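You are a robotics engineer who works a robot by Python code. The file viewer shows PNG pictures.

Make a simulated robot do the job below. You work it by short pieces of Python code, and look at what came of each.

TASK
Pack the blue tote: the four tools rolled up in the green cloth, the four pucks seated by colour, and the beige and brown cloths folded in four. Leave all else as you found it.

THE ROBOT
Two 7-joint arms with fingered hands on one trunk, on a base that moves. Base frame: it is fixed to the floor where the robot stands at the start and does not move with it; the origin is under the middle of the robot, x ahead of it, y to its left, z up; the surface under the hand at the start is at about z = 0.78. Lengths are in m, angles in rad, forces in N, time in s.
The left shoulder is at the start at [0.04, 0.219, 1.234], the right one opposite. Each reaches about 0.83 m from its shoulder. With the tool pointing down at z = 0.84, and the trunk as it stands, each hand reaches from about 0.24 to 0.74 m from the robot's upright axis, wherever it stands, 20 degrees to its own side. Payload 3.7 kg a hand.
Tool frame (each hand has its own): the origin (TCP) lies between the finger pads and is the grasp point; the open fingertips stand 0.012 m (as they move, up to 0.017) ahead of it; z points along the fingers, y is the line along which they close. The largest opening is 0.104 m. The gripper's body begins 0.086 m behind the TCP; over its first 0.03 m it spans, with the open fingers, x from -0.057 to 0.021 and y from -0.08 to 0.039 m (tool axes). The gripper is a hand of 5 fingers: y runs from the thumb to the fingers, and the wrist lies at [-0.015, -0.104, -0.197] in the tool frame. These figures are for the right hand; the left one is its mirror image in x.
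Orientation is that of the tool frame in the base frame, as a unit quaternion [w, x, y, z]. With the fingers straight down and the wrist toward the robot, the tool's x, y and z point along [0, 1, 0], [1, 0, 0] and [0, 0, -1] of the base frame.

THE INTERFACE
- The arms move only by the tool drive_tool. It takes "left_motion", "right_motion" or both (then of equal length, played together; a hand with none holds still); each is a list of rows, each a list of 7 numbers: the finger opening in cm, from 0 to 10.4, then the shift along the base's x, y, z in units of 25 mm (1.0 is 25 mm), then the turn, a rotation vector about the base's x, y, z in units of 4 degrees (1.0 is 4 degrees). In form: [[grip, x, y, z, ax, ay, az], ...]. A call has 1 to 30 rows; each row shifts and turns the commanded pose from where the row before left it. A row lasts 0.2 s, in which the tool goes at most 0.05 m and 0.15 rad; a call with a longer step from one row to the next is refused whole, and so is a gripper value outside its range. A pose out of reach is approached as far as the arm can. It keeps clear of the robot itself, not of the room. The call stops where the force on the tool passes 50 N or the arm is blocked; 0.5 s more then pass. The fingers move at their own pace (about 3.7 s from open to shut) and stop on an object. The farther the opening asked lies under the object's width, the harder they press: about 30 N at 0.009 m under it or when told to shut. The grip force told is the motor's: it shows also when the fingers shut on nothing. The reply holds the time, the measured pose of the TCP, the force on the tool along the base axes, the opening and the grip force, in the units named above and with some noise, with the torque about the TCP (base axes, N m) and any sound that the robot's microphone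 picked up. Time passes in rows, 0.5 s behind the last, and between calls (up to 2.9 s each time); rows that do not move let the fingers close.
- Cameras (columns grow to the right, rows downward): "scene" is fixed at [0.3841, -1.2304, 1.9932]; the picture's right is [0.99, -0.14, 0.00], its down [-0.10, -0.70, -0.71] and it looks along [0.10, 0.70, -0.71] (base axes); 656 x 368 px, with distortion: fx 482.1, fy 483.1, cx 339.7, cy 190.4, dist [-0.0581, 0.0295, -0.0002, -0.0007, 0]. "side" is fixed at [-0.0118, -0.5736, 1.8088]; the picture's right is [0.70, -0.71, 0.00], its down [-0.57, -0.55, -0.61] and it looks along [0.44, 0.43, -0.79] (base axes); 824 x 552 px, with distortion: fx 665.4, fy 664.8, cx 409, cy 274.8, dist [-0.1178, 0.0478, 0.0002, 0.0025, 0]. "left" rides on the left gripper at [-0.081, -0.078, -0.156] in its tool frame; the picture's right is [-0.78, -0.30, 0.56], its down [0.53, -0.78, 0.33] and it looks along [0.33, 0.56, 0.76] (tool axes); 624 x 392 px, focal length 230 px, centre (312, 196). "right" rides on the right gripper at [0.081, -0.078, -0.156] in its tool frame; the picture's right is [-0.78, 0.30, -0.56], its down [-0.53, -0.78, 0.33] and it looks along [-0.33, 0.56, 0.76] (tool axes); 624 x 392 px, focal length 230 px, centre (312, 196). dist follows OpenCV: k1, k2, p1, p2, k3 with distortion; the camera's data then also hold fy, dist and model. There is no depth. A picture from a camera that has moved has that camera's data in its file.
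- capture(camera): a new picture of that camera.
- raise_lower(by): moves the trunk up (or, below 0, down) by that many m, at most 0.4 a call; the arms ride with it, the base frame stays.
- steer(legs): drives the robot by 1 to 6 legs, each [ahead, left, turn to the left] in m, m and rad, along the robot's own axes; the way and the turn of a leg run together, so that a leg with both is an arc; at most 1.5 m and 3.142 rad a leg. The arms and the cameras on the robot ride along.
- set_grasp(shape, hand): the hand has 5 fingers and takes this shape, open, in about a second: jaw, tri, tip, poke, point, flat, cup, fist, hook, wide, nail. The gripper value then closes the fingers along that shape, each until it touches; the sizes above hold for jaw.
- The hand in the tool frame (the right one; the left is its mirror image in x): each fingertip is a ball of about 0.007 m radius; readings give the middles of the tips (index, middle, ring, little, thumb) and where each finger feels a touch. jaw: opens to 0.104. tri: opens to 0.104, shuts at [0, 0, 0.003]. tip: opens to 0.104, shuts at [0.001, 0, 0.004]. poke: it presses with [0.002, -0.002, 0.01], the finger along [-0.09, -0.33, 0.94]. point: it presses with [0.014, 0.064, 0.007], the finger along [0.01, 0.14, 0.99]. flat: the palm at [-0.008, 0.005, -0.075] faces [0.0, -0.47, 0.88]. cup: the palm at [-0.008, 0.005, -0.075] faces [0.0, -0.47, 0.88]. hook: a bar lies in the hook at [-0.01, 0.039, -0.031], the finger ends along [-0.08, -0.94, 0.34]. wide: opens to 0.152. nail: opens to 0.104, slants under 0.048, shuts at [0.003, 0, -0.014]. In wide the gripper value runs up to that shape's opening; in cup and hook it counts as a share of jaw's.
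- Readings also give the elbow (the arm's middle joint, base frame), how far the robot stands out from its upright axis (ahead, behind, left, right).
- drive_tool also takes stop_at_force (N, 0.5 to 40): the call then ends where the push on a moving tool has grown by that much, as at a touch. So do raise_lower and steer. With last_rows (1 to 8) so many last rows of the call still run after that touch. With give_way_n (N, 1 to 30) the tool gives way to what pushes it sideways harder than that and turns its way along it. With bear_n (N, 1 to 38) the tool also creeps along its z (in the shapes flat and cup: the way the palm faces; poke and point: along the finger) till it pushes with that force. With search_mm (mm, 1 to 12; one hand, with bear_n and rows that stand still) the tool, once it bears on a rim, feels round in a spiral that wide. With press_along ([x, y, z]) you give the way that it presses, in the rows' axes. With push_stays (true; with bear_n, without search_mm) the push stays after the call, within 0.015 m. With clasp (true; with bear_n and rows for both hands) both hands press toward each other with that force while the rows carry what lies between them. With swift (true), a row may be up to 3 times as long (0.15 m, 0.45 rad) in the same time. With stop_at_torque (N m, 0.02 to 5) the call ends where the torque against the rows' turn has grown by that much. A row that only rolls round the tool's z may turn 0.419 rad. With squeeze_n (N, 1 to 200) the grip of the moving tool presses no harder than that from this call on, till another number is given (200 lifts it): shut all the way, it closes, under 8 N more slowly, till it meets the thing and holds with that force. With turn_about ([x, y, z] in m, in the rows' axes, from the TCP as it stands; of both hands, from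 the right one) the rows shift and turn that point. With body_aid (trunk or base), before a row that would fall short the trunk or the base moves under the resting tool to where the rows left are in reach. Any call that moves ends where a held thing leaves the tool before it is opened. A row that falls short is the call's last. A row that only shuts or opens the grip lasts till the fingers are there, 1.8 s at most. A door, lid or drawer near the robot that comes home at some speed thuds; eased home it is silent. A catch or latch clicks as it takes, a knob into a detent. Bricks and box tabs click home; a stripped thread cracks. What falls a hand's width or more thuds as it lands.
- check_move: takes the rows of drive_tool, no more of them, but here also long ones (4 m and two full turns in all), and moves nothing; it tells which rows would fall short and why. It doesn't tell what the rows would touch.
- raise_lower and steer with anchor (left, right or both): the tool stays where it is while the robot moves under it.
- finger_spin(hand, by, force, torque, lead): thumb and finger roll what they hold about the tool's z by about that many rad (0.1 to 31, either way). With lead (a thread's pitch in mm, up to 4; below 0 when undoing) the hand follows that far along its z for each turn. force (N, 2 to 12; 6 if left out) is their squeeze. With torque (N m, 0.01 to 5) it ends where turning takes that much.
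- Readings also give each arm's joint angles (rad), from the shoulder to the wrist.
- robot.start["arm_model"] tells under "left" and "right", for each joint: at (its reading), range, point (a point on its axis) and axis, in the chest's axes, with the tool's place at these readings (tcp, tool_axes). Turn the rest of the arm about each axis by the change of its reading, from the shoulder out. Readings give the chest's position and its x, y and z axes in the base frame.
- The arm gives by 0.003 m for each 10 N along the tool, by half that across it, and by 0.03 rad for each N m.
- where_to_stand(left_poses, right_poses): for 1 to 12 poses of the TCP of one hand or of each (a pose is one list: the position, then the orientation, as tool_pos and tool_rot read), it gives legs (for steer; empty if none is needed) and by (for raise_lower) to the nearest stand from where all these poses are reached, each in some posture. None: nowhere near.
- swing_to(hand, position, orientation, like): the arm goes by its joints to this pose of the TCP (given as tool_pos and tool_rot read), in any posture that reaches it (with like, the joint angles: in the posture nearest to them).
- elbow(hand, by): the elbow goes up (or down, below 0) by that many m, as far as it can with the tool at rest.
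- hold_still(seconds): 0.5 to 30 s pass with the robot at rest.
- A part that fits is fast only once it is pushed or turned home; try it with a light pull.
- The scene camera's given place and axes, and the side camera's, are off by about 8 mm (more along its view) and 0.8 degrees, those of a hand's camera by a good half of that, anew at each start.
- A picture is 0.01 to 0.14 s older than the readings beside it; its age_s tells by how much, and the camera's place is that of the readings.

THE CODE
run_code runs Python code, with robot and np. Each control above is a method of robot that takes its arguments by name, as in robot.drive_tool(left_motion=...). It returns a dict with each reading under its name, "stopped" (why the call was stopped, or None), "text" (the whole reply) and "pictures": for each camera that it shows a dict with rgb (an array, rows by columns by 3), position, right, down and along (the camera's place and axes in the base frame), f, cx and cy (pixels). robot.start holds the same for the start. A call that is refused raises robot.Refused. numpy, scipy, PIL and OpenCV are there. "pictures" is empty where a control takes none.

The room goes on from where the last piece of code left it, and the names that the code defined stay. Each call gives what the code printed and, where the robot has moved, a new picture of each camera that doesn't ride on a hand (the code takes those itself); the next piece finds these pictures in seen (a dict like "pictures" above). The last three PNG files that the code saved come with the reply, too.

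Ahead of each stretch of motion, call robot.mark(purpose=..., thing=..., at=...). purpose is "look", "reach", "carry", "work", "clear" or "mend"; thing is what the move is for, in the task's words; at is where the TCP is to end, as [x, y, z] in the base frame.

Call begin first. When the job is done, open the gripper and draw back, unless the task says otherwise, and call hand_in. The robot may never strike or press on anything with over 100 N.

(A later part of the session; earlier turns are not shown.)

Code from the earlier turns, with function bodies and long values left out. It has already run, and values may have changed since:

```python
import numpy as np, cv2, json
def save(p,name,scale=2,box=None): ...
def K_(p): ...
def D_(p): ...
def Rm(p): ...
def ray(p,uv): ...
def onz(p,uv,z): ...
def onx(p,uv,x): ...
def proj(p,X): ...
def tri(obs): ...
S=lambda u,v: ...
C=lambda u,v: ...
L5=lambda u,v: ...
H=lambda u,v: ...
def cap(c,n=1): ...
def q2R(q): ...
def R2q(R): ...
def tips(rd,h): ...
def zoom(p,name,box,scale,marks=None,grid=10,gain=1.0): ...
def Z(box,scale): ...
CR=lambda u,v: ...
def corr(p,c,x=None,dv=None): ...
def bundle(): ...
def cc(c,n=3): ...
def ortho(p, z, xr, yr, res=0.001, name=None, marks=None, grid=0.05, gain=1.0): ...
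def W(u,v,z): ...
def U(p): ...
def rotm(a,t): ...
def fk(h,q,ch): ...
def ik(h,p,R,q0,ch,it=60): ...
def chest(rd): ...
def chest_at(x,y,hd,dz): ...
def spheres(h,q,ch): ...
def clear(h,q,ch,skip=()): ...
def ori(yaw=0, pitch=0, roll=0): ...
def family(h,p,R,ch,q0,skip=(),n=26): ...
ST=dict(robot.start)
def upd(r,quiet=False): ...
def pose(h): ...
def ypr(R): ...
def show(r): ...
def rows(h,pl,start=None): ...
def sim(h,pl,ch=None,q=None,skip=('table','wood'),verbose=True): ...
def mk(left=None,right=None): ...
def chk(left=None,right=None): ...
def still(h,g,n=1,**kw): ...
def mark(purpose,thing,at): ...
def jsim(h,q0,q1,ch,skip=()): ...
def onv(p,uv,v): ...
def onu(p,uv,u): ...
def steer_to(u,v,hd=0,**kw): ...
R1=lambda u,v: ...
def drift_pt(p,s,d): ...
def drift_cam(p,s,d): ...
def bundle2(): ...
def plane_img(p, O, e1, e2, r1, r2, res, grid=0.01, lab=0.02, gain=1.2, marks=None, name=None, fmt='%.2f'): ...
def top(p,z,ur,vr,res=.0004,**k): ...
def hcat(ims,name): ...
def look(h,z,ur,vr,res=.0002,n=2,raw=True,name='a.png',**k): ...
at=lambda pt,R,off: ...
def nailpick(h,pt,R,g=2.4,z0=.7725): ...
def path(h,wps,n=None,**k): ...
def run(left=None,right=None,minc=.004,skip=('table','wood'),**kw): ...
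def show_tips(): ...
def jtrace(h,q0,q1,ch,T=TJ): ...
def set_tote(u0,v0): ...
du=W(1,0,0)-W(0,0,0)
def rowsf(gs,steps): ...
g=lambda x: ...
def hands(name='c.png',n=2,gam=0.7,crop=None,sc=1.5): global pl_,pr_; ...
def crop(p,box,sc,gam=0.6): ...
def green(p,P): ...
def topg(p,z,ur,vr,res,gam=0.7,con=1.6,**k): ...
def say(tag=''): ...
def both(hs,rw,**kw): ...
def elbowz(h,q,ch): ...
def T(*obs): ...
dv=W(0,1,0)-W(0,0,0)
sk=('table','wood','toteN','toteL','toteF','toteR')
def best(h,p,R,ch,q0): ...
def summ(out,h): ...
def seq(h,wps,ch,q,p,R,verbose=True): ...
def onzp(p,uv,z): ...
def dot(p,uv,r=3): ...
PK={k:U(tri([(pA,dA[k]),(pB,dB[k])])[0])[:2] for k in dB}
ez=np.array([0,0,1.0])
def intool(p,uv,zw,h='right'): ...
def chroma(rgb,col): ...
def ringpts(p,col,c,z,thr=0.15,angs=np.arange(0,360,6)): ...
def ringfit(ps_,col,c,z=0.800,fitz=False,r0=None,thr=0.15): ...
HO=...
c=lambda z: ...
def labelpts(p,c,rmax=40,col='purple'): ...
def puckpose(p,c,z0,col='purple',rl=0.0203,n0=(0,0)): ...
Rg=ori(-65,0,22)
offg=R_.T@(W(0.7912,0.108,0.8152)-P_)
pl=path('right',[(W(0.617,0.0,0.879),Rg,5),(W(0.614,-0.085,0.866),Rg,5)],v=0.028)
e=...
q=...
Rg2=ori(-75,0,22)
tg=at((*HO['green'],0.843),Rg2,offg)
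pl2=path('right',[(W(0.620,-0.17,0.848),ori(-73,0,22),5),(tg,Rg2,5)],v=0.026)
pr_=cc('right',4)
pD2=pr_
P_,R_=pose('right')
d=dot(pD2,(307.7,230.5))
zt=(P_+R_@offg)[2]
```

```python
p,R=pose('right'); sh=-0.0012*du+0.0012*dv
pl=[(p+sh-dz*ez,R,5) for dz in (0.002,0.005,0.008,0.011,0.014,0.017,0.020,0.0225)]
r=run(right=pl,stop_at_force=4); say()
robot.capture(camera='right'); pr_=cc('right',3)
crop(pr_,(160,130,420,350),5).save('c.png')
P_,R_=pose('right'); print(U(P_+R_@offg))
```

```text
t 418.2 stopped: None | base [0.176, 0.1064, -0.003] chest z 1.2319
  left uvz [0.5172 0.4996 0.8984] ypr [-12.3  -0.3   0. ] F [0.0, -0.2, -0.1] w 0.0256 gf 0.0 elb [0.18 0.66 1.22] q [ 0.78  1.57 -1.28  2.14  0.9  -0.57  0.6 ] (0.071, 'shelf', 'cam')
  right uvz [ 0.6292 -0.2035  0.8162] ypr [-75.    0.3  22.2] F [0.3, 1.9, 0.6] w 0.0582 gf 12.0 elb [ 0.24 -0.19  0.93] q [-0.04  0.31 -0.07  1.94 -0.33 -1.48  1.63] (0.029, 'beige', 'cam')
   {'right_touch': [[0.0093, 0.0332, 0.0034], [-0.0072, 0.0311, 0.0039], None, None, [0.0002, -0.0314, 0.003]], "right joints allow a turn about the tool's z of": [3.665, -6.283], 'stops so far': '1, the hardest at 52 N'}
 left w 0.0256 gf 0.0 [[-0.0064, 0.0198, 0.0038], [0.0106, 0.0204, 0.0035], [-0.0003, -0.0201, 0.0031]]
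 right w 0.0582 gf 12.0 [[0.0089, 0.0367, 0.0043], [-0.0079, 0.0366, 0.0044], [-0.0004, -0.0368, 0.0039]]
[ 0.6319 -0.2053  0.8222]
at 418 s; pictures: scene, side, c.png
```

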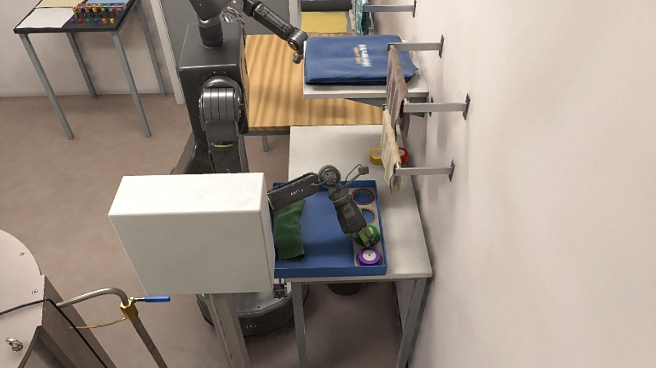

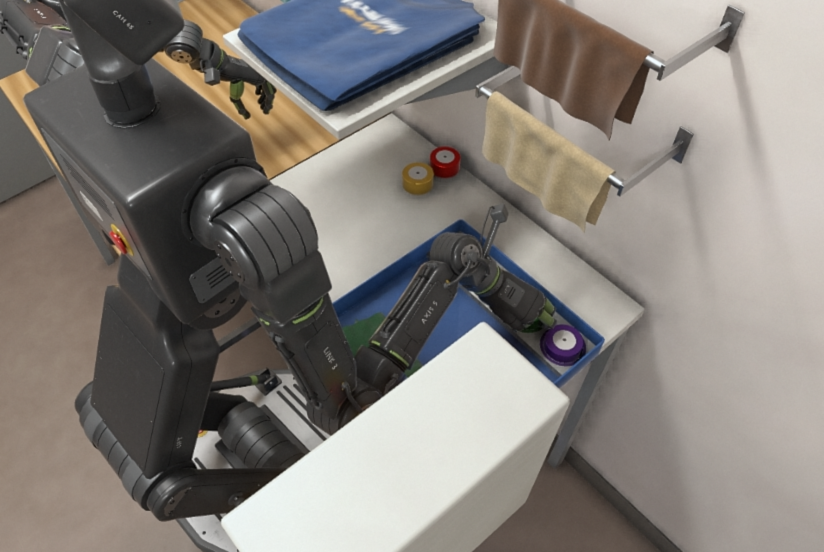

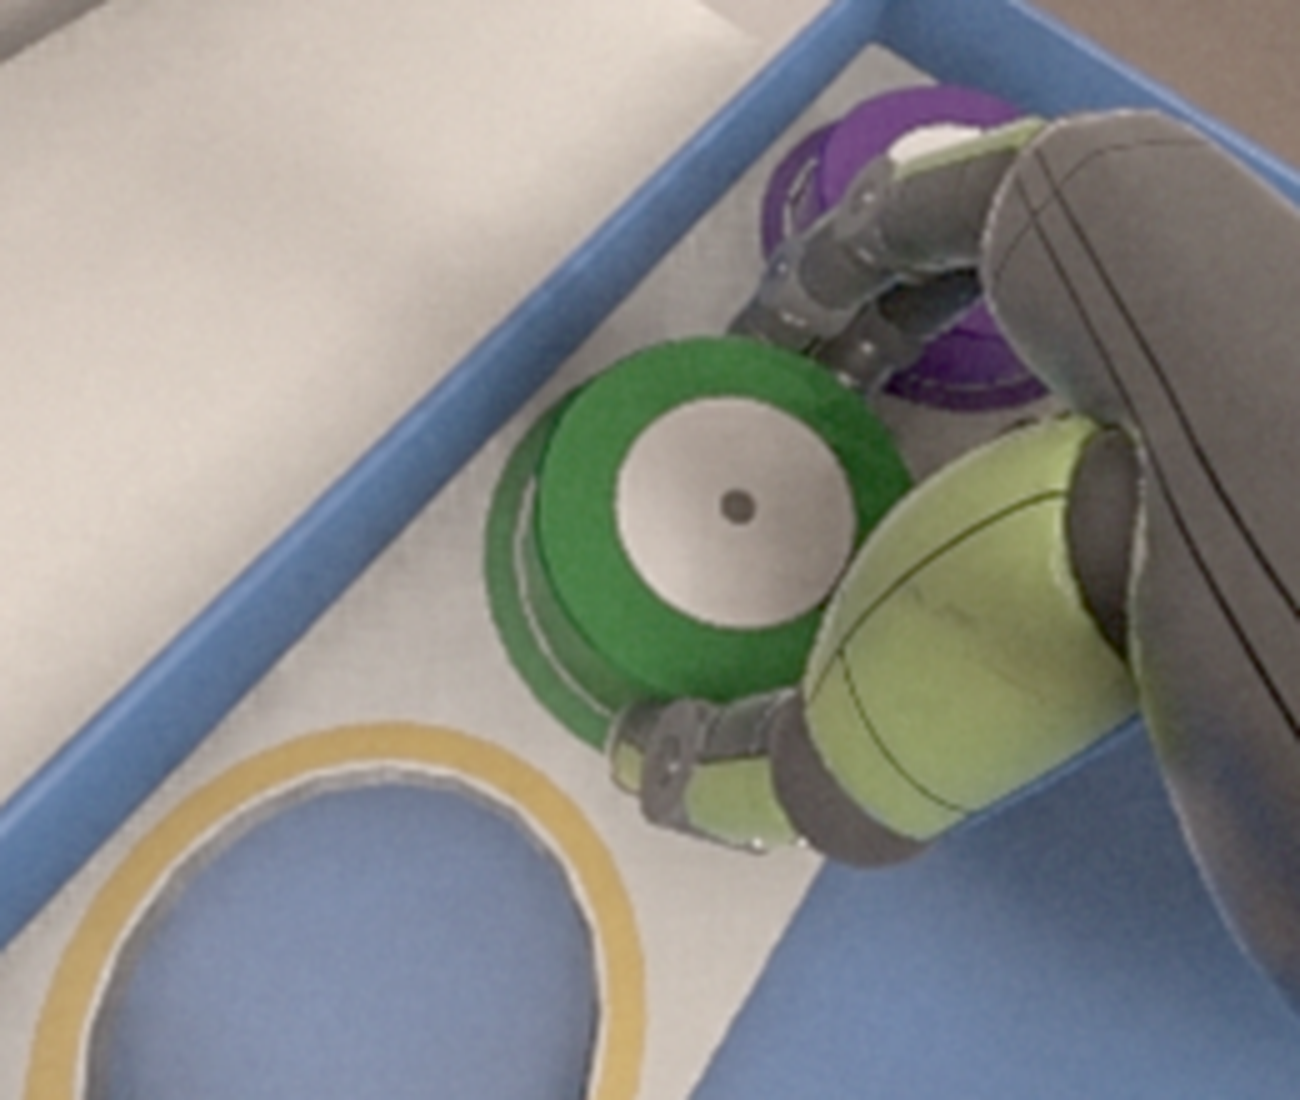

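```python
qr=np.array([0.78,-0.03,-0.9,1.07,-0.16,-1.57,2.1])
x_,y_,h_=ST['robot x, y, heading']
PK['red']=np.array([0.7924,0.184]); PK['yellow']=np.array([0.7151,0.1845])
for dz in (0,-0.05,-0.10):
    ch=chest_at(x_,y_,h_,dz)
    for nm,uv,R in [('yellow',PK['yellow'],ori(-45,0,10)),('red',PK['red'],ori(-62,0,22)),('red',PK['red'],ori(-58,0,30)),('red',PK['red'],ori(-62,-6,28))]:
        out=family('right',W(*uv,0.809),R,ch,qr,skip=sk)
        o=[x for x in out if x[1][1]>-0.08 and x[1][2]<0]
        if not o: print(dz,nm,ypr(R),'none'); continue
        b=min(o,key=lambda x:x[0][2]); print(dz,nm,ypr(R),U(b[0]).round(2),b[1].round(2),b[2], clear('right',b[1],ch,sk+('wall',)))
```

```text
0 yellow [-45.  -0.  10.] [ 0.48 -0.03  1.05] [ 0.95 -0.07 -1.4   1.02  0.28 -1.55  2.06] (0.054, 'shelf', 'elbow') (0.054, 'shelf', 'elbow')
0 red [-62.  -0.  22.] none
0 red [-58.  -0.  30.] none
0 red [-62.  -6.  28.] none
-0.05 yellow [-45.  -0.  10.] [ 0.48 -0.04  1.  ] [ 0.93 -0.06 -1.23  1.16  0.18 -1.7   1.95] (0.073, 'brk2b', 'cam') (0.073, 'brk2b', 'cam')
-0.05 red [-62.  -0.  22.] none
-0.05 red [-58.  -0.  30.] [ 0.5  -0.03  1.04] [ 1.07 -0.07 -1.47  0.93  0.27 -1.41  2.44] (0.029, 'wall', 'knuckle') (0.06, 'brk1', 'elbow')
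-0.05 red [-62.  -6.  28.] [ 0.5  -0.03  1.05] [ 1.14 -0.08 -1.53  0.89  0.47 -1.39  2.48] (0.026, 'wall', 'knuckle') (0.04, 'brk1', 'elbow')
-0.1 yellow [-45.  -0.  10.] [ 0.49 -0.04  0.97] [ 0.99 -0.05 -1.18  1.26  0.21 -1.81  1.91] (0.073, 'brk2b', 'cam') (0.073, 'brk2b', 'cam')
-0.1 red [-62.  -0.  22.] none
-0.1 red [-58.  -0.  30.] [ 0.49 -0.04  0.97] [ 0.99 -0.07 -1.17  1.07  0.06 -1.55  2.24] (0.029, 'wall', 'knuckle') (0.086, 'beige', 'elbow')
-0.1 red [-62.  -6.  28.] [ 0.5  -0.04  0.99] [ 1.07 -0.07 -1.22  1.01  0.25 -1.56  2.32] (0.026, 'wall', 'knuckle') (0.068, 'beige', 'elbow')
at 418 s; pictures: none, as the robot has not moved
```

```python
p,R=pose('right'); y=R[:,1]
mark('clear','green puck',p+0.035*ez)
pl=[(p-0.001*y,R,6.4),(p-0.0025*y,R,6.8),(p-0.003*y,R,7.0),(p-0.003*y+0.006*ez,R,7.0),(p-0.003*y+0.018*ez,R,7.0),(p-0.005*y+0.032*ez-0.004*du,R,7.0)]
r=run(right=pl)
robot.capture(camera='right'); pr_=cc('right',3); pF2=pr_
d=dot(pF2,proj(pF2,W(0.632,-0.206,0.820))[0]); print(onzp(pF2,d,0.820),puckpose(pF2,d,0.82,'green',rl=0.0201))
crop(pr_,(160,130,420,350),3).save('c0.png')
Ry=ori(-45,0,10)
gy=at((*PK['yellow'],0.8145-0.008),Ry,(0,-0.0015,0.0035)); pre=gy-0.030*Ry[:,2]
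mark('reach','yellow puck',gy)
pl=path('right',[(W(0.61,-0.12,0.862),ori(-66,3,18),7.6),(W(0.61,0.02,0.866),ori(-52,4,13),7.6),(W(0.655,0.13,0.852),ori(-46,1,10),7.6),(pre,Ry,7.6)],v=0.032)
chk(right=pl)
r=run(right=pl)
robot.capture(camera='right'); pr_=cc('right',3); pB3=pr_
crop(pr_,(100,60,460,360),4).save('c.png')
print(np.round([U(t) for t in tips(ST,'right')],4))
for k in ('red','yellow'):
    uv=proj(pB3,W(*PK[k],0.8145))[0]; d=dot(pB3,uv); print(k,uv.round(1),np.round(d,1),onzp(pB3,d,0.8145).round(4),puckpose(pB3,d,0.8145,k,rl=0.0201))
```

```text
t 420.4 stopped: None | base [0.1759, 0.1063, -0.003] chest z 1.2323
  left uvz [0.5174 0.4991 0.8986] ypr [-12.3  -0.3   0.1] F [-0.4, -0.1, 0.3] w 0.0256 gf 0.1 elb [0.18 0.66 1.22] q [ 0.78  1.57 -1.28  2.14  0.9  -0.57  0.6 ] (0.07, 'shelf', 'cam')
  right uvz [ 0.6245 -0.2002  0.847 ] ypr [-75.1   0.2  22.2] F [-0.1, 0.1, -0.1] w 0.0702 gf 0.0 elb [ 0.24 -0.2   0.93] q [-0.03  0.32 -0.06  2.03 -0.31 -1.59  1.59] (0.028, 'beige', 'cam')
   {"right joints allow a turn about the tool's z of": [1.222, -1.92], 'stops so far': '1, the hardest at 52 N'}
[ 0.6314 -0.2043  0.82  ] (array([ 0.6316, -0.2049,  0.8184]), array([0.2, 0.7]), 45, 8e-05)
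 sim right 17 rows worst (0.027, 'beige', 'cam', 0) ikerr 0.0002 elbow [0.39 0.02 0.99] q [ 0.58 -0.29 -0.62  1.15 -0.51 -1.59  1.54]
 check: ['every row is in reach']
t 424.3 stopped: None | base [0.1759, 0.1063, -0.003] chest z 1.2319
  left uvz [0.5175 0.4993 0.8985] ypr [-12.4  -0.3   0. ] F [0.0, -0.1, -0.1] w 0.0256 gf 0.1 elb [0.18 0.66 1.22] q [ 0.78  1.57 -1.28  2.14  0.89 -0.57  0.61] (0.071, 'shelf', 'cam')
  right uvz [0.7117 0.1807 0.8387] ypr [-45.   -0.2   9.7] F [-0.1, 0.4, -0.1] w 0.0756 gf 0.1 elb [ 0.45 -0.03  1.01] q [ 0.77 -0.1  -1.02  1.17 -0.07 -1.68  1.81] (0.055, 'shelf', 'wrist')
   {"right joints allow a turn about the tool's z of": [0.524, -1.92], 'stops so far': '1, the hardest at 52 N'}
[[0.7506 0.1541 0.8358]
 [0.7383 0.1439 0.8329]
 [0.6824 0.1615 0.8898]
 [0.6738 0.1536 0.8942]
 [0.6792 0.213  0.8363]]
red [264.4 170.2] [261.9 169.7] [0.7934 0.1864 0.8145] (array([0.7926, 0.187 , 0.8159]), array([-1. , -0.1]), 45, 7e-05)
yellow [292.6 242.2] [290.  243.1] [0.7152 0.1872 0.8145] (array([0.7153, 0.187 , 0.814 ]), array([-1.1,  0.2]), 45, 8e-05)
at 424 s; pictures: scene, side, c0.png, c.png
```

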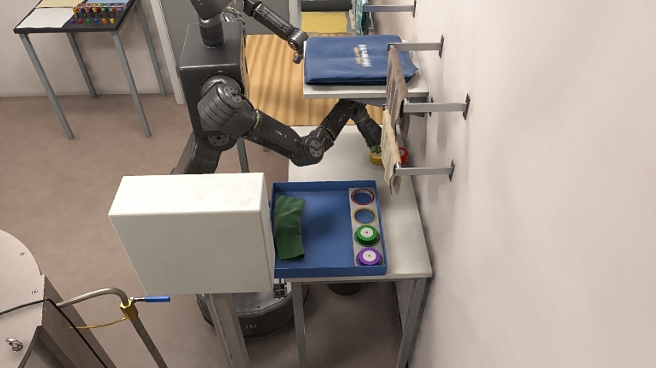

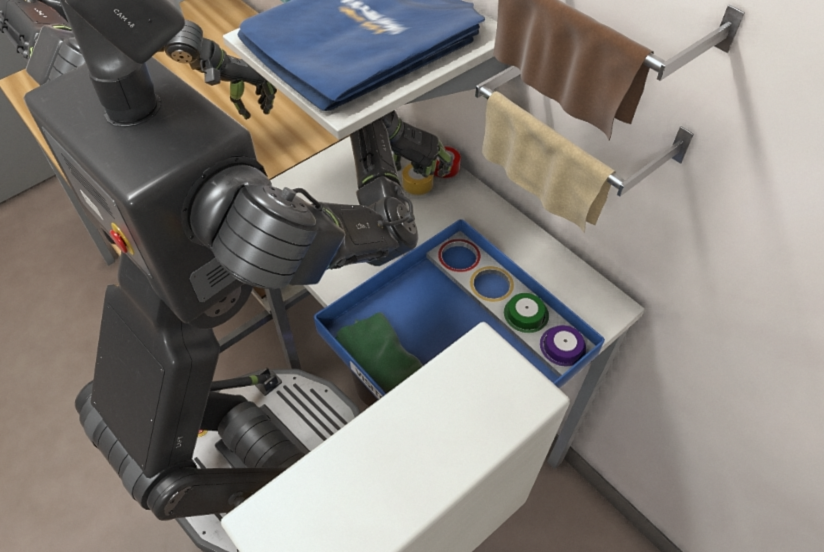

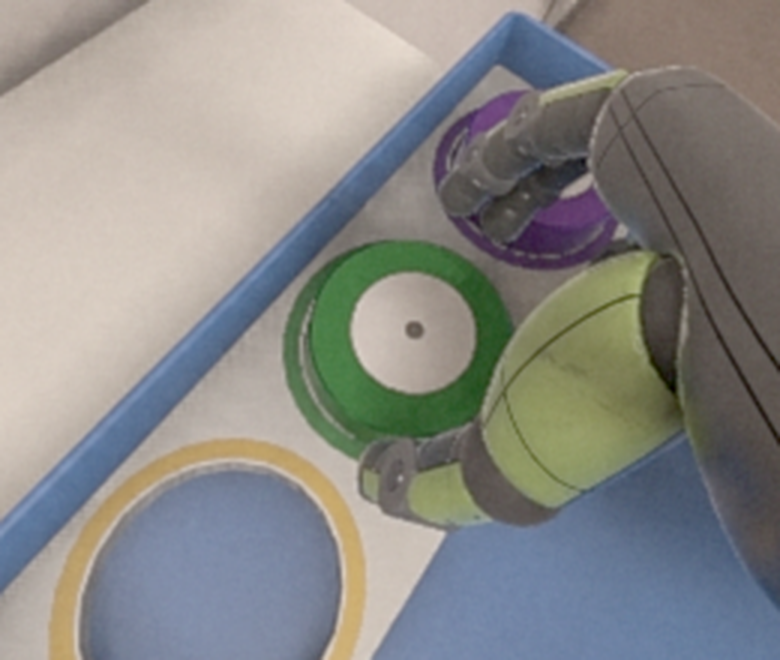

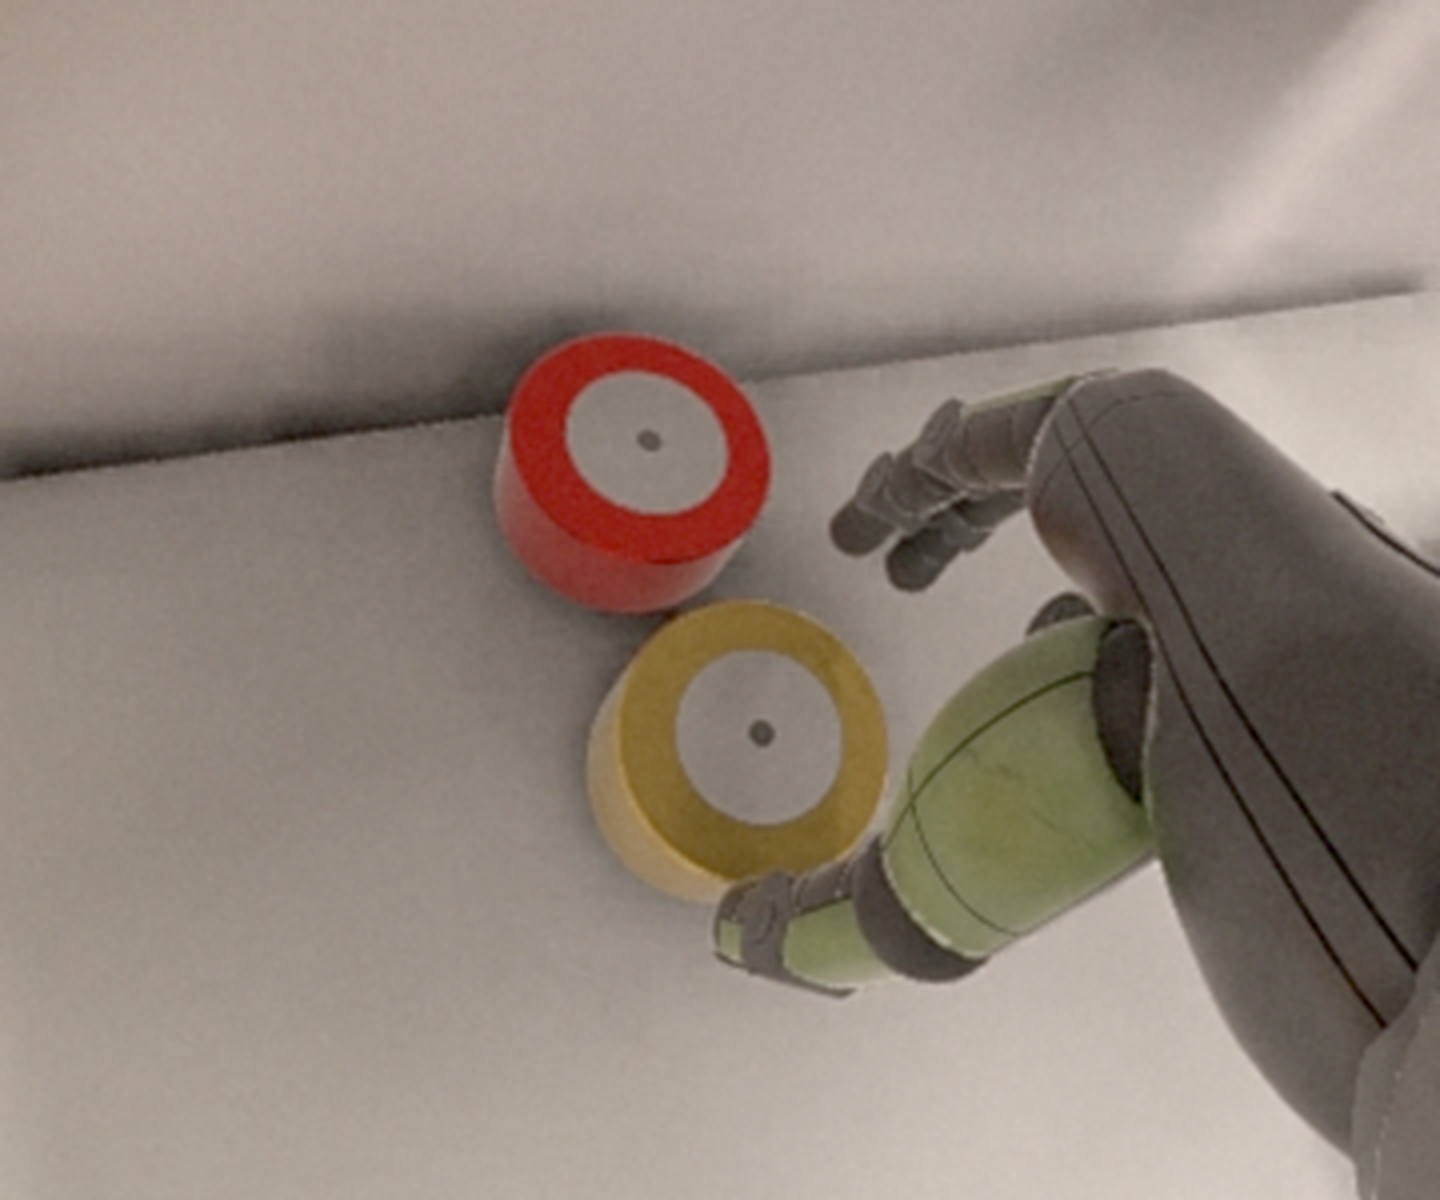

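```python
PK['yellow']=np.array([0.7152,0.187]); PK['red']=np.array([0.793,0.1865])
for R_ in (ori(-58,0,30),ori(-62,0,24)):
    gr=at((*PK['red'],0.8145-0.010),R_,(0,0,0.0035)); chk(right=path('right',[(gr-0.03*R_[:,2],R_,7.4),(gr,R_,7.4)]))
gy=at((*PK['yellow'],0.8145-0.008),Ry,(0,0.001,0.0035))
p,R=pose('right')
pl=[(p+(gy-p)*t,Ry,7.4) for t in (0.2,0.5,0.8,0.95,1.0)]+[(gy,Ry,5.0)]*3
r=run(right=pl,squeeze_n=12); say()
robot.capture(camera='right'); pG=cc('right',3)
crop(pG,(160,130,420,350),4).save('c.png')
d=dot(pG,proj(pG,W(*PK['yellow'],0.8145))[0]); print(d,onzp(pG,d,0.8145),puckpose(pG,d,0.8145,'yellow',rl=0.0201))
dY=d; P_,R_=pose('right'); offy=R_.T@(W(*onzp(pG,d,0.8143))-P_); print(offy)
```

```text
sim right 6 rows worst (0.03, 'wall', 'knuckle', 5) ikerr 0.0001 elbow [0.45 0.   1.03] q [ 0.81 -0.2  -0.98  0.76 -0.25 -1.27  2.24]
 check: ['every row is in reach']
 sim right 5 rows worst (0.017, 'shelf', 'upper', 4) ikerr 0.0002 elbow [0.45 0.04 1.06] q [ 0.91 -0.31 -0.95  0.51 -0.2  -1.29  2.22]
 check: ['every row is in reach']
t 427.4 stopped: None | base [0.1759, 0.1063, -0.003] chest z 1.2315
  left uvz [0.5176 0.4994 0.8985] ypr [-12.3  -0.3   0. ] F [-0.1, -0.2, -0.1] w 0.0256 gf 0.0 elb [0.18 0.66 1.22] q [ 0.78  1.57 -1.28  2.14  0.89 -0.57  0.61] (0.071, 'shelf', 'cam')
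  right uvz [0.7144 0.1871 0.8098] ypr [-45.    0.2  10. ] F [-0.2, -0.3, 0.1] w 0.0586 gf 12.0 elb [ 0.46 -0.03  1.03] q [ 0.84 -0.1  -1.19  1.05  0.06 -1.59  1.94] (0.069, 'brk2b', 'cam')
   {'left_mean force': [-0.12, -0.37, 0.0], 'right_mean force': [-0.27, -0.05, -0.06], 'right_touch': [[0.0074, 0.0315, 0.0045], [-0.0071, 0.0321, 0.0043], None, None, [-0.0001, -0.0322, 0.0027]], "right joints allow a turn about the tool's z of": [0.524, -1.745], 'stops so far': '1, the hardest at 52 N'}
 left w 0.0256 gf 0.0 [[-0.0064, 0.0198, 0.0038], [0.0106, 0.0204, 0.0035], [-0.0003, -0.0201, 0.0031]]
 right w 0.0586 gf 12.0 [[0.0093, 0.0367, 0.0038], [-0.009, 0.0363, 0.0042], [-0.0003, -0.0372, 0.003]]
(np.float64(310.13521679565287), np.float64(233.39111177654)) [0.7162 0.1861 0.8145] (array([0.7163, 0.1856, 0.8136]), array([-0.2,  0.1]), 45, 0.0001)
[ 0.0013  0.002  -0.0043]
at 427 s; pictures: scene, side, c.png
```

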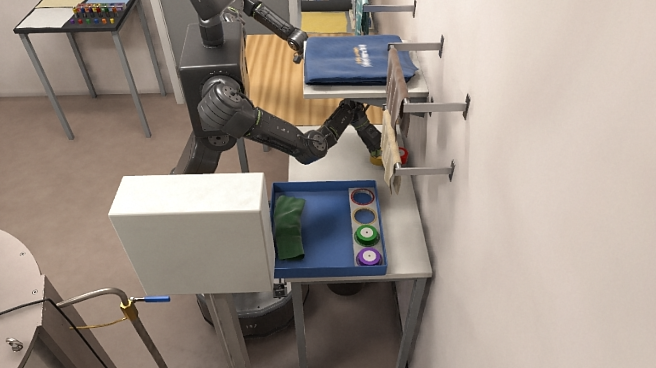

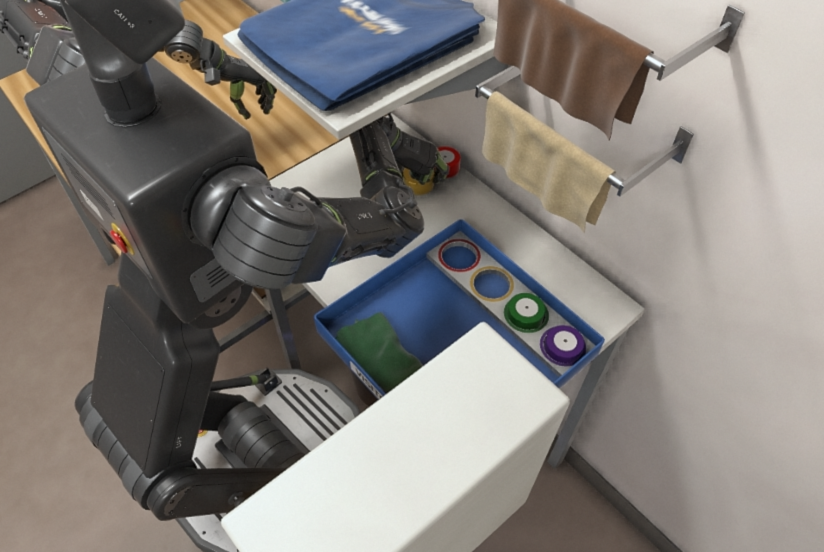

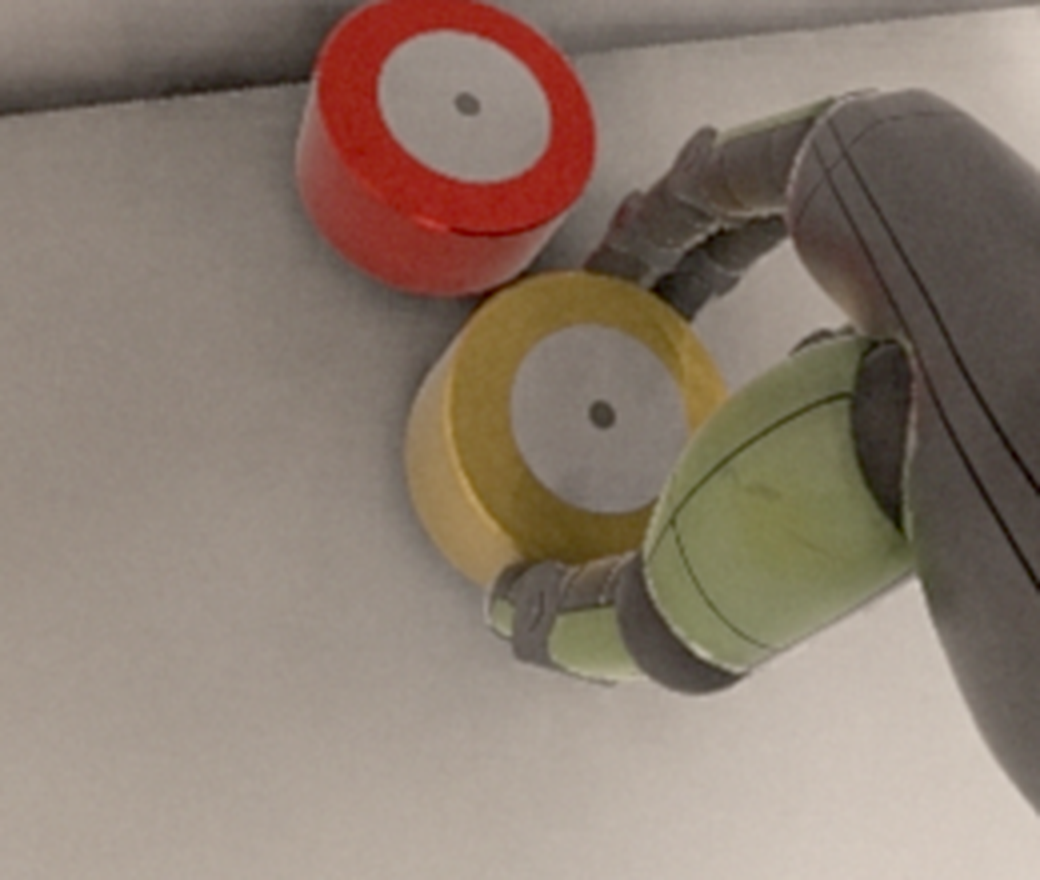

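```python
Ry2=ori(-62,0,10); HO['yellow']=np.array([0.6335,-0.1165])
mark('carry','yellow puck',at((*HO['yellow'],0.820),Ry2,offy))
pl=path('right',[(W(0.705,0.18,0.828),ori(-46,2,10),5),(W(0.64,0.115,0.862),ori(-52,12,10),5),(W(0.615,0.04,0.881),ori(-56,14,10),5),(W(0.615,-0.03,0.876),ori(-59,11,10),5)],v=0.028)
sim('right',pl); r=run(right=pl)
tg=at((*HO['yellow'],0.843),Ry2,offy)
def leg(): return path('right',[(W(0.622,-0.09,0.855),ori(-61,4,10),5),(tg,Ry2,5)],v=0.026)
q=sim('right',leg()); e=U(fk('right',q,chest(ST))[2][3])
if e[1]<-0.195:
    r=upd(robot.elbow(hand='right',by=-0.06)); q=sim('right',leg()); e=U(fk('right',q,chest(ST))[2][3])
if e[1]>-0.20:
    r=run(right=leg()); say()
    robot.capture(camera='right'); pr_=cc('right',4); pD3=pr_
    crop(pr_,(160,130,420,350),4).save('c.png')
    print(ringfit([pD3],'red',HO['red'],0.799),ringfit([pD3],'yellow',HO['yellow'],0.799,r0=0.038))
    P_,R_=pose('right'); d=dot(pD3,dY); zt=(P_+R_@offy)[2]; print(d,onzp(pD3,d,zt),puckpose(pD3,d,zt,'yellow',rl=0.0201))
    top(pD3,0.799,(0.57,0.71),(-0.21,0.03),0.00015,name='t2.png')
```

```text
sim right 13 rows worst (0.04, 'shelf', 'wrist', 10) ikerr 0.0001 elbow [ 0.31 -0.13  0.93] q [ 0.23  0.18 -0.64  1.97 -0.62 -1.94  1.5 ]
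t 430.5 stopped: None | base [0.1759, 0.1064, -0.003] chest z 1.2319
  left uvz [0.5175 0.4995 0.8983] ypr [-12.3  -0.4   0. ] F [-0.4, -0.4, 0.2] w 0.0256 gf 0.0 elb [0.18 0.66 1.22] q [ 0.78  1.57 -1.28  2.14  0.9  -0.57  0.6 ] (0.071, 'shelf', 'cam')
  right uvz [ 0.6148 -0.0304  0.8765] ypr [-58.8  11.3  10.2] F [0.4, 0.0, -1.4] w 0.0584 gf 12.1 elb [ 0.32 -0.14  0.93] q [ 0.25  0.2  -0.68  1.98 -0.6  -1.96  1.53] (0.04, 'shelf', 'wrist')
   {'right_touch': [[0.0062, 0.0316, 0.0044], [-0.0073, 0.0314, 0.0038], None, None, [-0.0005, -0.0329, 0.0023]], "right joints allow a turn about the tool's z of": [0.349, -5.934], 'stops so far': '1, the hardest at 52 N'}
 sim right 5 rows worst (0.005, 'beige', 'cam', 4) ikerr 0.0000 elbow [ 0.3  -0.19  0.94] q [ 0.17  0.34 -0.37  1.93 -0.26 -1.77  1.5 ]
t 432.1 stopped: None | base [0.1759, 0.1064, -0.003] chest z 1.2318
  left uvz [0.5173 0.4995 0.8985] ypr [-12.3  -0.3   0.1] F [0.0, -0.3, -0.1] w 0.0256 gf 0.1 elb [0.18 0.66 1.22] q [ 0.78  1.57 -1.28  2.14  0.9  -0.57  0.6 ] (0.071, 'shelf', 'cam')
  right uvz [ 0.6314 -0.1146  0.8383] ypr [-62.   -0.4   9.9] F [-0.2, 0.0, -1.5] w 0.0584 gf 11.9 elb [ 0.3  -0.18  0.93] q [ 0.15  0.29 -0.32  1.94 -0.3  -1.77  1.45] (0.007, 'beige', 'cam')
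   {'right_touch': [[0.0068, 0.0316, 0.0042], [-0.0063, 0.0319, 0.004], None, None, [-0.0001, -0.0315, 0.0029]], "right joints allow a turn about the tool's z of": [0.698, -5.061], 'stops so far': '1, the hardest at 52 N'}
 left w 0.0256 gf 0.1 [[-0.0064, 0.0198, 0.0038], [0.0106, 0.0204, 0.0035], [-0.0003, -0.0201, 0.0031]]
 right w 0.0584 gf 11.9 [[0.0088, 0.0362, 0.0038], [-0.009, 0.0363, 0.0042], [-0.0003, -0.0372, 0.003]]
(array([ 0.6358, -0.0272,  0.0381,  0.799 ]), [60], 8e-05) (array([ 0.6346, -0.1166,  0.038 ,  0.799 ]), [26], 8e-05)
(np.float64(309.8226379475198), np.float64(233.41329953750378)) [ 0.6328 -0.1162  0.8428] (array([ 0.6327, -0.1174,  0.8407]), array([-0.8,  0.2]), 45, 0.00012)
at 432 s; pictures: scene, side, c.png, t2.png
```

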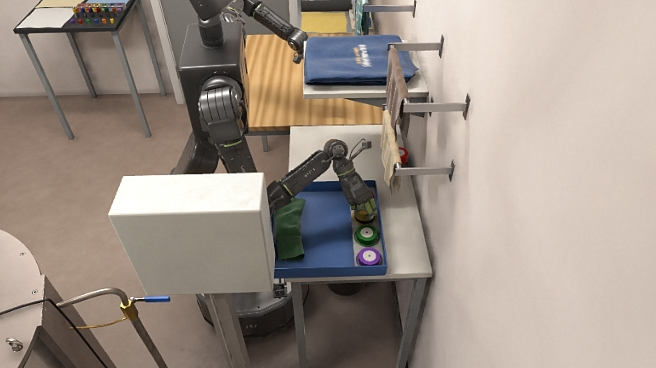

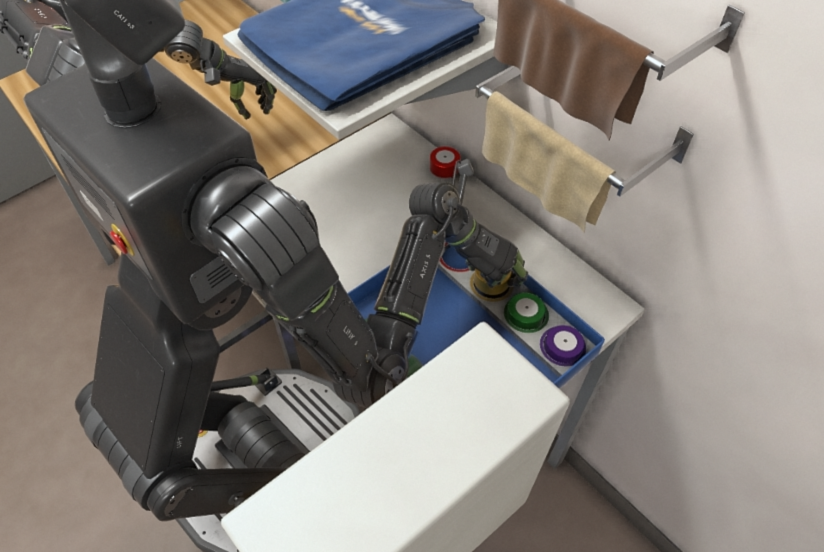

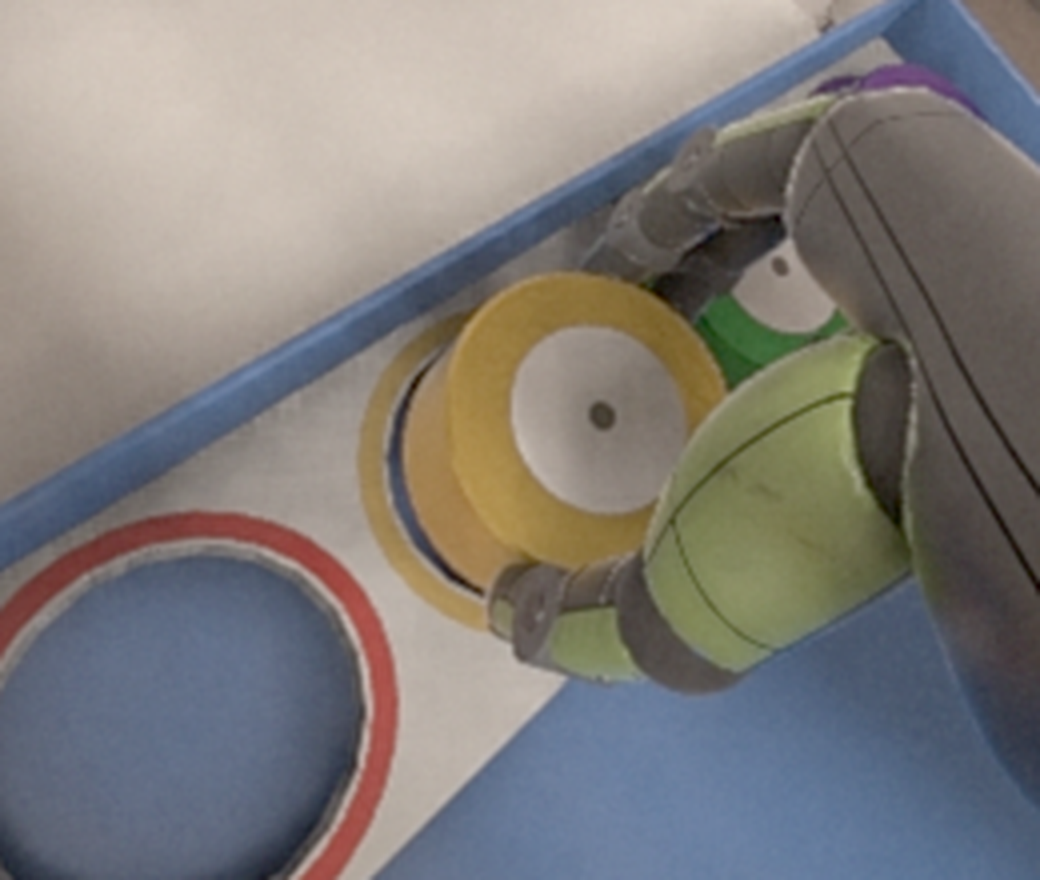

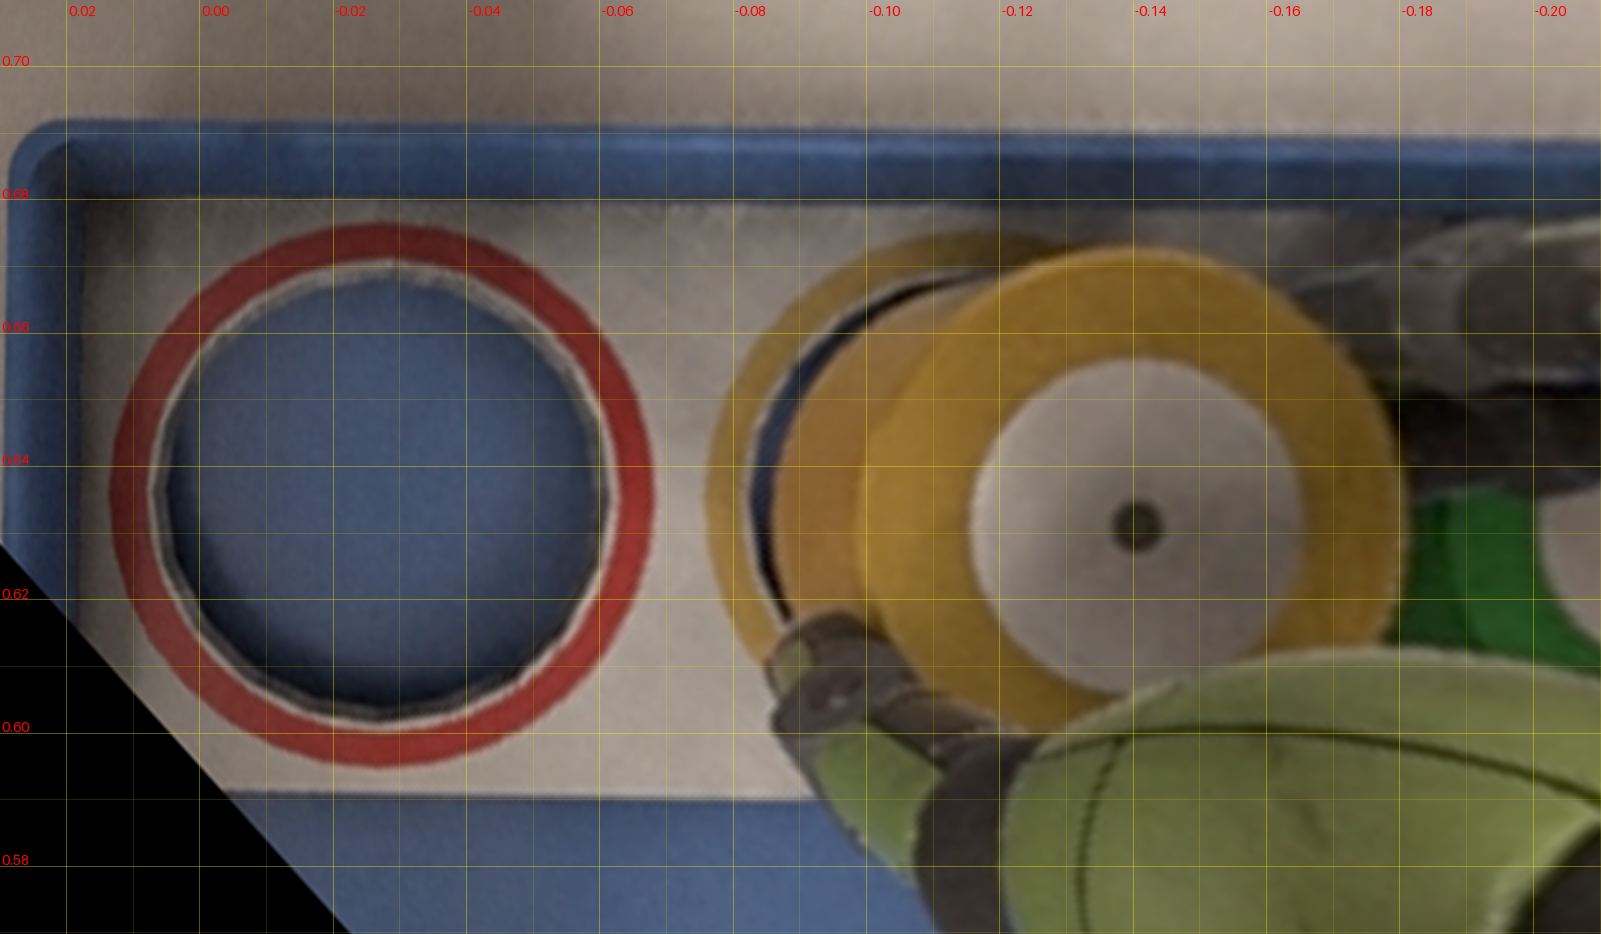

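```python
p,R=pose('right'); sh=0.0014*du-0.0002*dv
pl=[(p+sh-dz*ez,R,5) for dz in (0.002,0.005,0.008,0.011,0.014,0.017,0.020,0.022)]
r=run(right=pl,stop_at_force=4); say()
P_,R_=pose('right'); c=U(P_+R_@offy); print(c)
if c[2]<0.826:
    p,R=pose('right'); y=R[:,1]
    mark('clear','yellow puck',p+0.035*ez)
    pl=[(p-0.001*y,R,6.4),(p-0.0025*y,R,6.8),(p-0.003*y,R,7.0),(p-0.003*y+0.006*ez,R,7.0),(p-0.003*y+0.017*ez-0.001*du,R,7.0),(p-0.005*y+0.029*ez-0.006*du,R,7.0)]
    r=run(right=pl)
robot.capture(camera='right'); pr_=cc('right',3); pF3=pr_
d=dot(pF3,proj(pF3,W(0.6345,-0.116,0.820))[0]); print(onzp(pF3,d,0.820),puckpose(pF3,d,0.82,'yellow',rl=0.0201))
crop(pr_,(160,130,420,350),4).save('c.png')
```

```text
t 434.1 stopped: None | base [0.1759, 0.1063, -0.003] chest z 1.2318
  left uvz [0.5176 0.4993 0.8983] ypr [-12.3  -0.4   0. ] F [-0.1, 0.1, -0.2] w 0.0256 gf 0.0 elb [0.18 0.66 1.22] q [ 0.78  1.57 -1.28  2.14  0.9  -0.57  0.6 ] (0.071, 'shelf', 'cam')
  right uvz [ 0.6336 -0.1152  0.8166] ypr [-62.3  -0.4   9.8] F [-0.1, -0.2, -1.2] w 0.0584 gf 12.2 elb [ 0.29 -0.17  0.93] q [ 0.13  0.28 -0.33  1.88 -0.32 -1.71  1.48] (0.016, 'beige', 'cam')
   {'right_touch': [[0.0073, 0.0316, 0.0039], [-0.0063, 0.0319, 0.0042], None, None, [-0.0002, -0.0318, 0.0031]], "right joints allow a turn about the tool's z of": [0.873, -1.745], 'stops so far': '1, the hardest at 52 N'}
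 left w 0.0256 gf 0.0 [[-0.0064, 0.0198, 0.0038], [0.0106, 0.0204, 0.0035], [-0.0003, -0.0201, 0.0031]]
 right w 0.0584 gf 12.2 [[0.0088, 0.0362, 0.0038], [-0.009, 0.0363, 0.0042], [-0.0003, -0.0372, 0.003]]
[ 0.6351 -0.1168  0.8211]
t 436.0 stopped: None | base [0.1759, 0.1064, -0.003] chest z 1.2322
  left uvz [0.5175 0.4993 0.8984] ypr [-12.3  -0.3  -0. ] F [-0.1, 0.1, -0.3] w 0.0256 gf 0.0 elb [0.18 0.66 1.22] q [ 0.78  1.57 -1.28  2.14  0.9  -0.57  0.6 ] (0.071, 'shelf', 'cam')
  right uvz [ 0.625  -0.1101  0.8452] ypr [-62.3  -0.4   9.9] F [0.0, -0.3, -0.2] w 0.0712 gf 0.1 elb [ 0.29 -0.18  0.93] q [ 0.15  0.29 -0.34  1.98 -0.31 -1.81  1.46] (0.012, 'beige', 'cam')
   {"right joints allow a turn about the tool's z of": [0.698, -5.061], 'stops so far': '1, the hardest at 52 N'}
[ 0.6339 -0.1144  0.82  ] (array([ 0.634 , -0.1153,  0.818 ]), array([-0.7, -0. ]), 45, 5e-05)
at 436 s; pictures: scene, side, c.png
```

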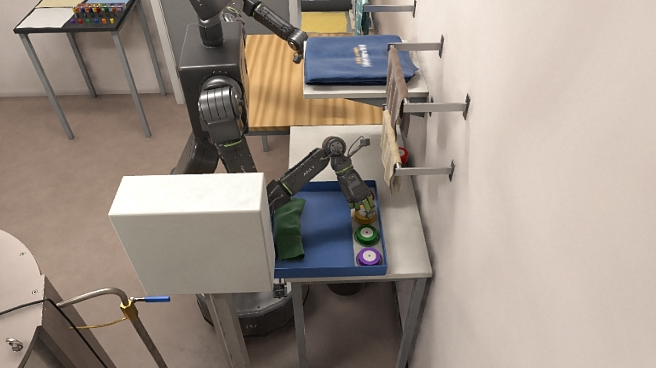

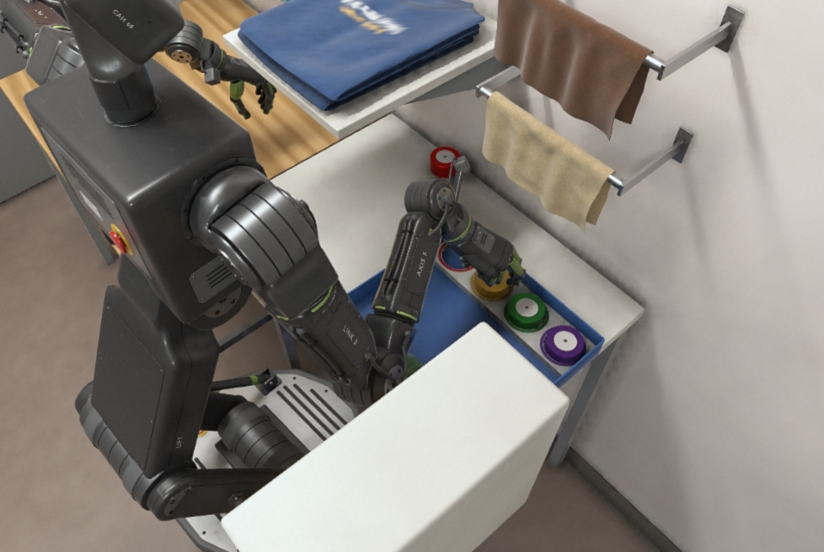

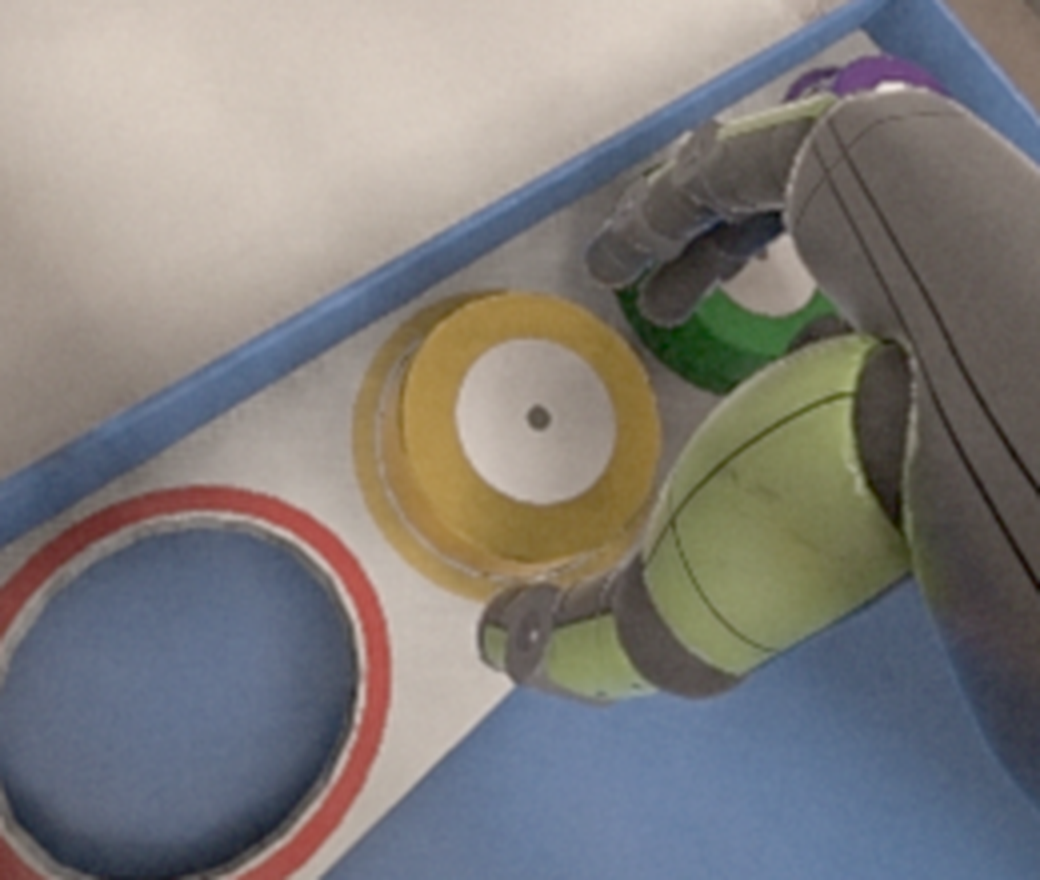

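```python
Rr=ori(-65,0,31)
gr=at((*PK['red'],0.8145-0.0105),Rr,(0,0.001,0.0035)); pre=gr-0.036*Rr[:,2]
mark('reach','red puck',gr)
pl=path('right',[(W(0.612,-0.05,0.860),ori(-62,3,16),7.3),(W(0.625,0.05,0.866),ori(-63,4,24),7.3),(W(0.69,0.135,0.852),ori(-64,1,30),7.3),(pre,Rr,7.3)],v=0.03)
chk(right=pl+path('right',[(gr,Rr,7.3)],start=(pre,Rr)))
r=run(right=pl)
robot.capture(camera='right'); pr_=cc('right',3); pB4=pr_
crop(pr_,(100,60,460,360),4).save('c.png')
print(np.round([U(t) for t in tips(ST,'right')],4))
uv=proj(pB4,W(*PK['red'],0.8145))[0]; d=dot(pB4,uv); print(uv.round(1),np.round(d,1),onzp(pB4,d,0.8145).round(4),puckpose(pB4,d,0.8145,'red',rl=0.0201))
chk(right=path('right',[(gr,Rr,7.3)]))
```

```text
sim right 18 rows worst (0.012, 'beige', 'cam', 0) ikerr 0.0001 elbow [0.43 0.05 1.03] q [ 0.77 -0.37 -0.6   0.59 -0.65 -1.23  2.26]
 check: ['every row is in reach']
t 439.7 stopped: None | base [0.1759, 0.1063, -0.003] chest z 1.2319
  left uvz [0.5174 0.4994 0.8986] ypr [-12.3  -0.3  -0. ] F [0.0, 0.0, -0.1] w 0.0256 gf 0.1 elb [0.18 0.66 1.22] q [ 0.78  1.57 -1.28  2.15  0.89 -0.57  0.61] (0.071, 'shelf', 'cam')
  right uvz [0.7744 0.1784 0.8377] ypr [-64.6   0.1  30.7] F [-0.1, -0.1, 0.2] w 0.0744 gf 0.1 elb [ 0.46 -0.02  1.03] q [ 0.86 -0.13 -1.14  0.94 -0.11 -1.51  2.38] (0.053, 'wall', 'knuckle')
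   {"right joints allow a turn about the tool's z of": [0.698, -3.84], 'stops so far': '1, the hardest at 52 N'}
[[0.802  0.1438 0.8385]
 [0.788  0.1364 0.8303]
 [0.7263 0.1635 0.8717]
 [0.7131 0.1582 0.8723]
 [0.7577 0.219  0.8349]]
[285.4 239.7] [286.  239.9] [0.7925 0.1862 0.8145] (array([0.7923, 0.1864, 0.8151]), array([-0.8, -0. ]), 45, 7e-05)
 sim right 2 rows worst (0.031, 'shelf', 'upper', 1) ikerr 0.0001 elbow [0.46 0.02 1.05] q [ 0.9  -0.25 -1.14  0.61 -0.12 -1.31  2.43]
 check: ['every row is in reach']
at 440 s; pictures: scene, side, c.png
```

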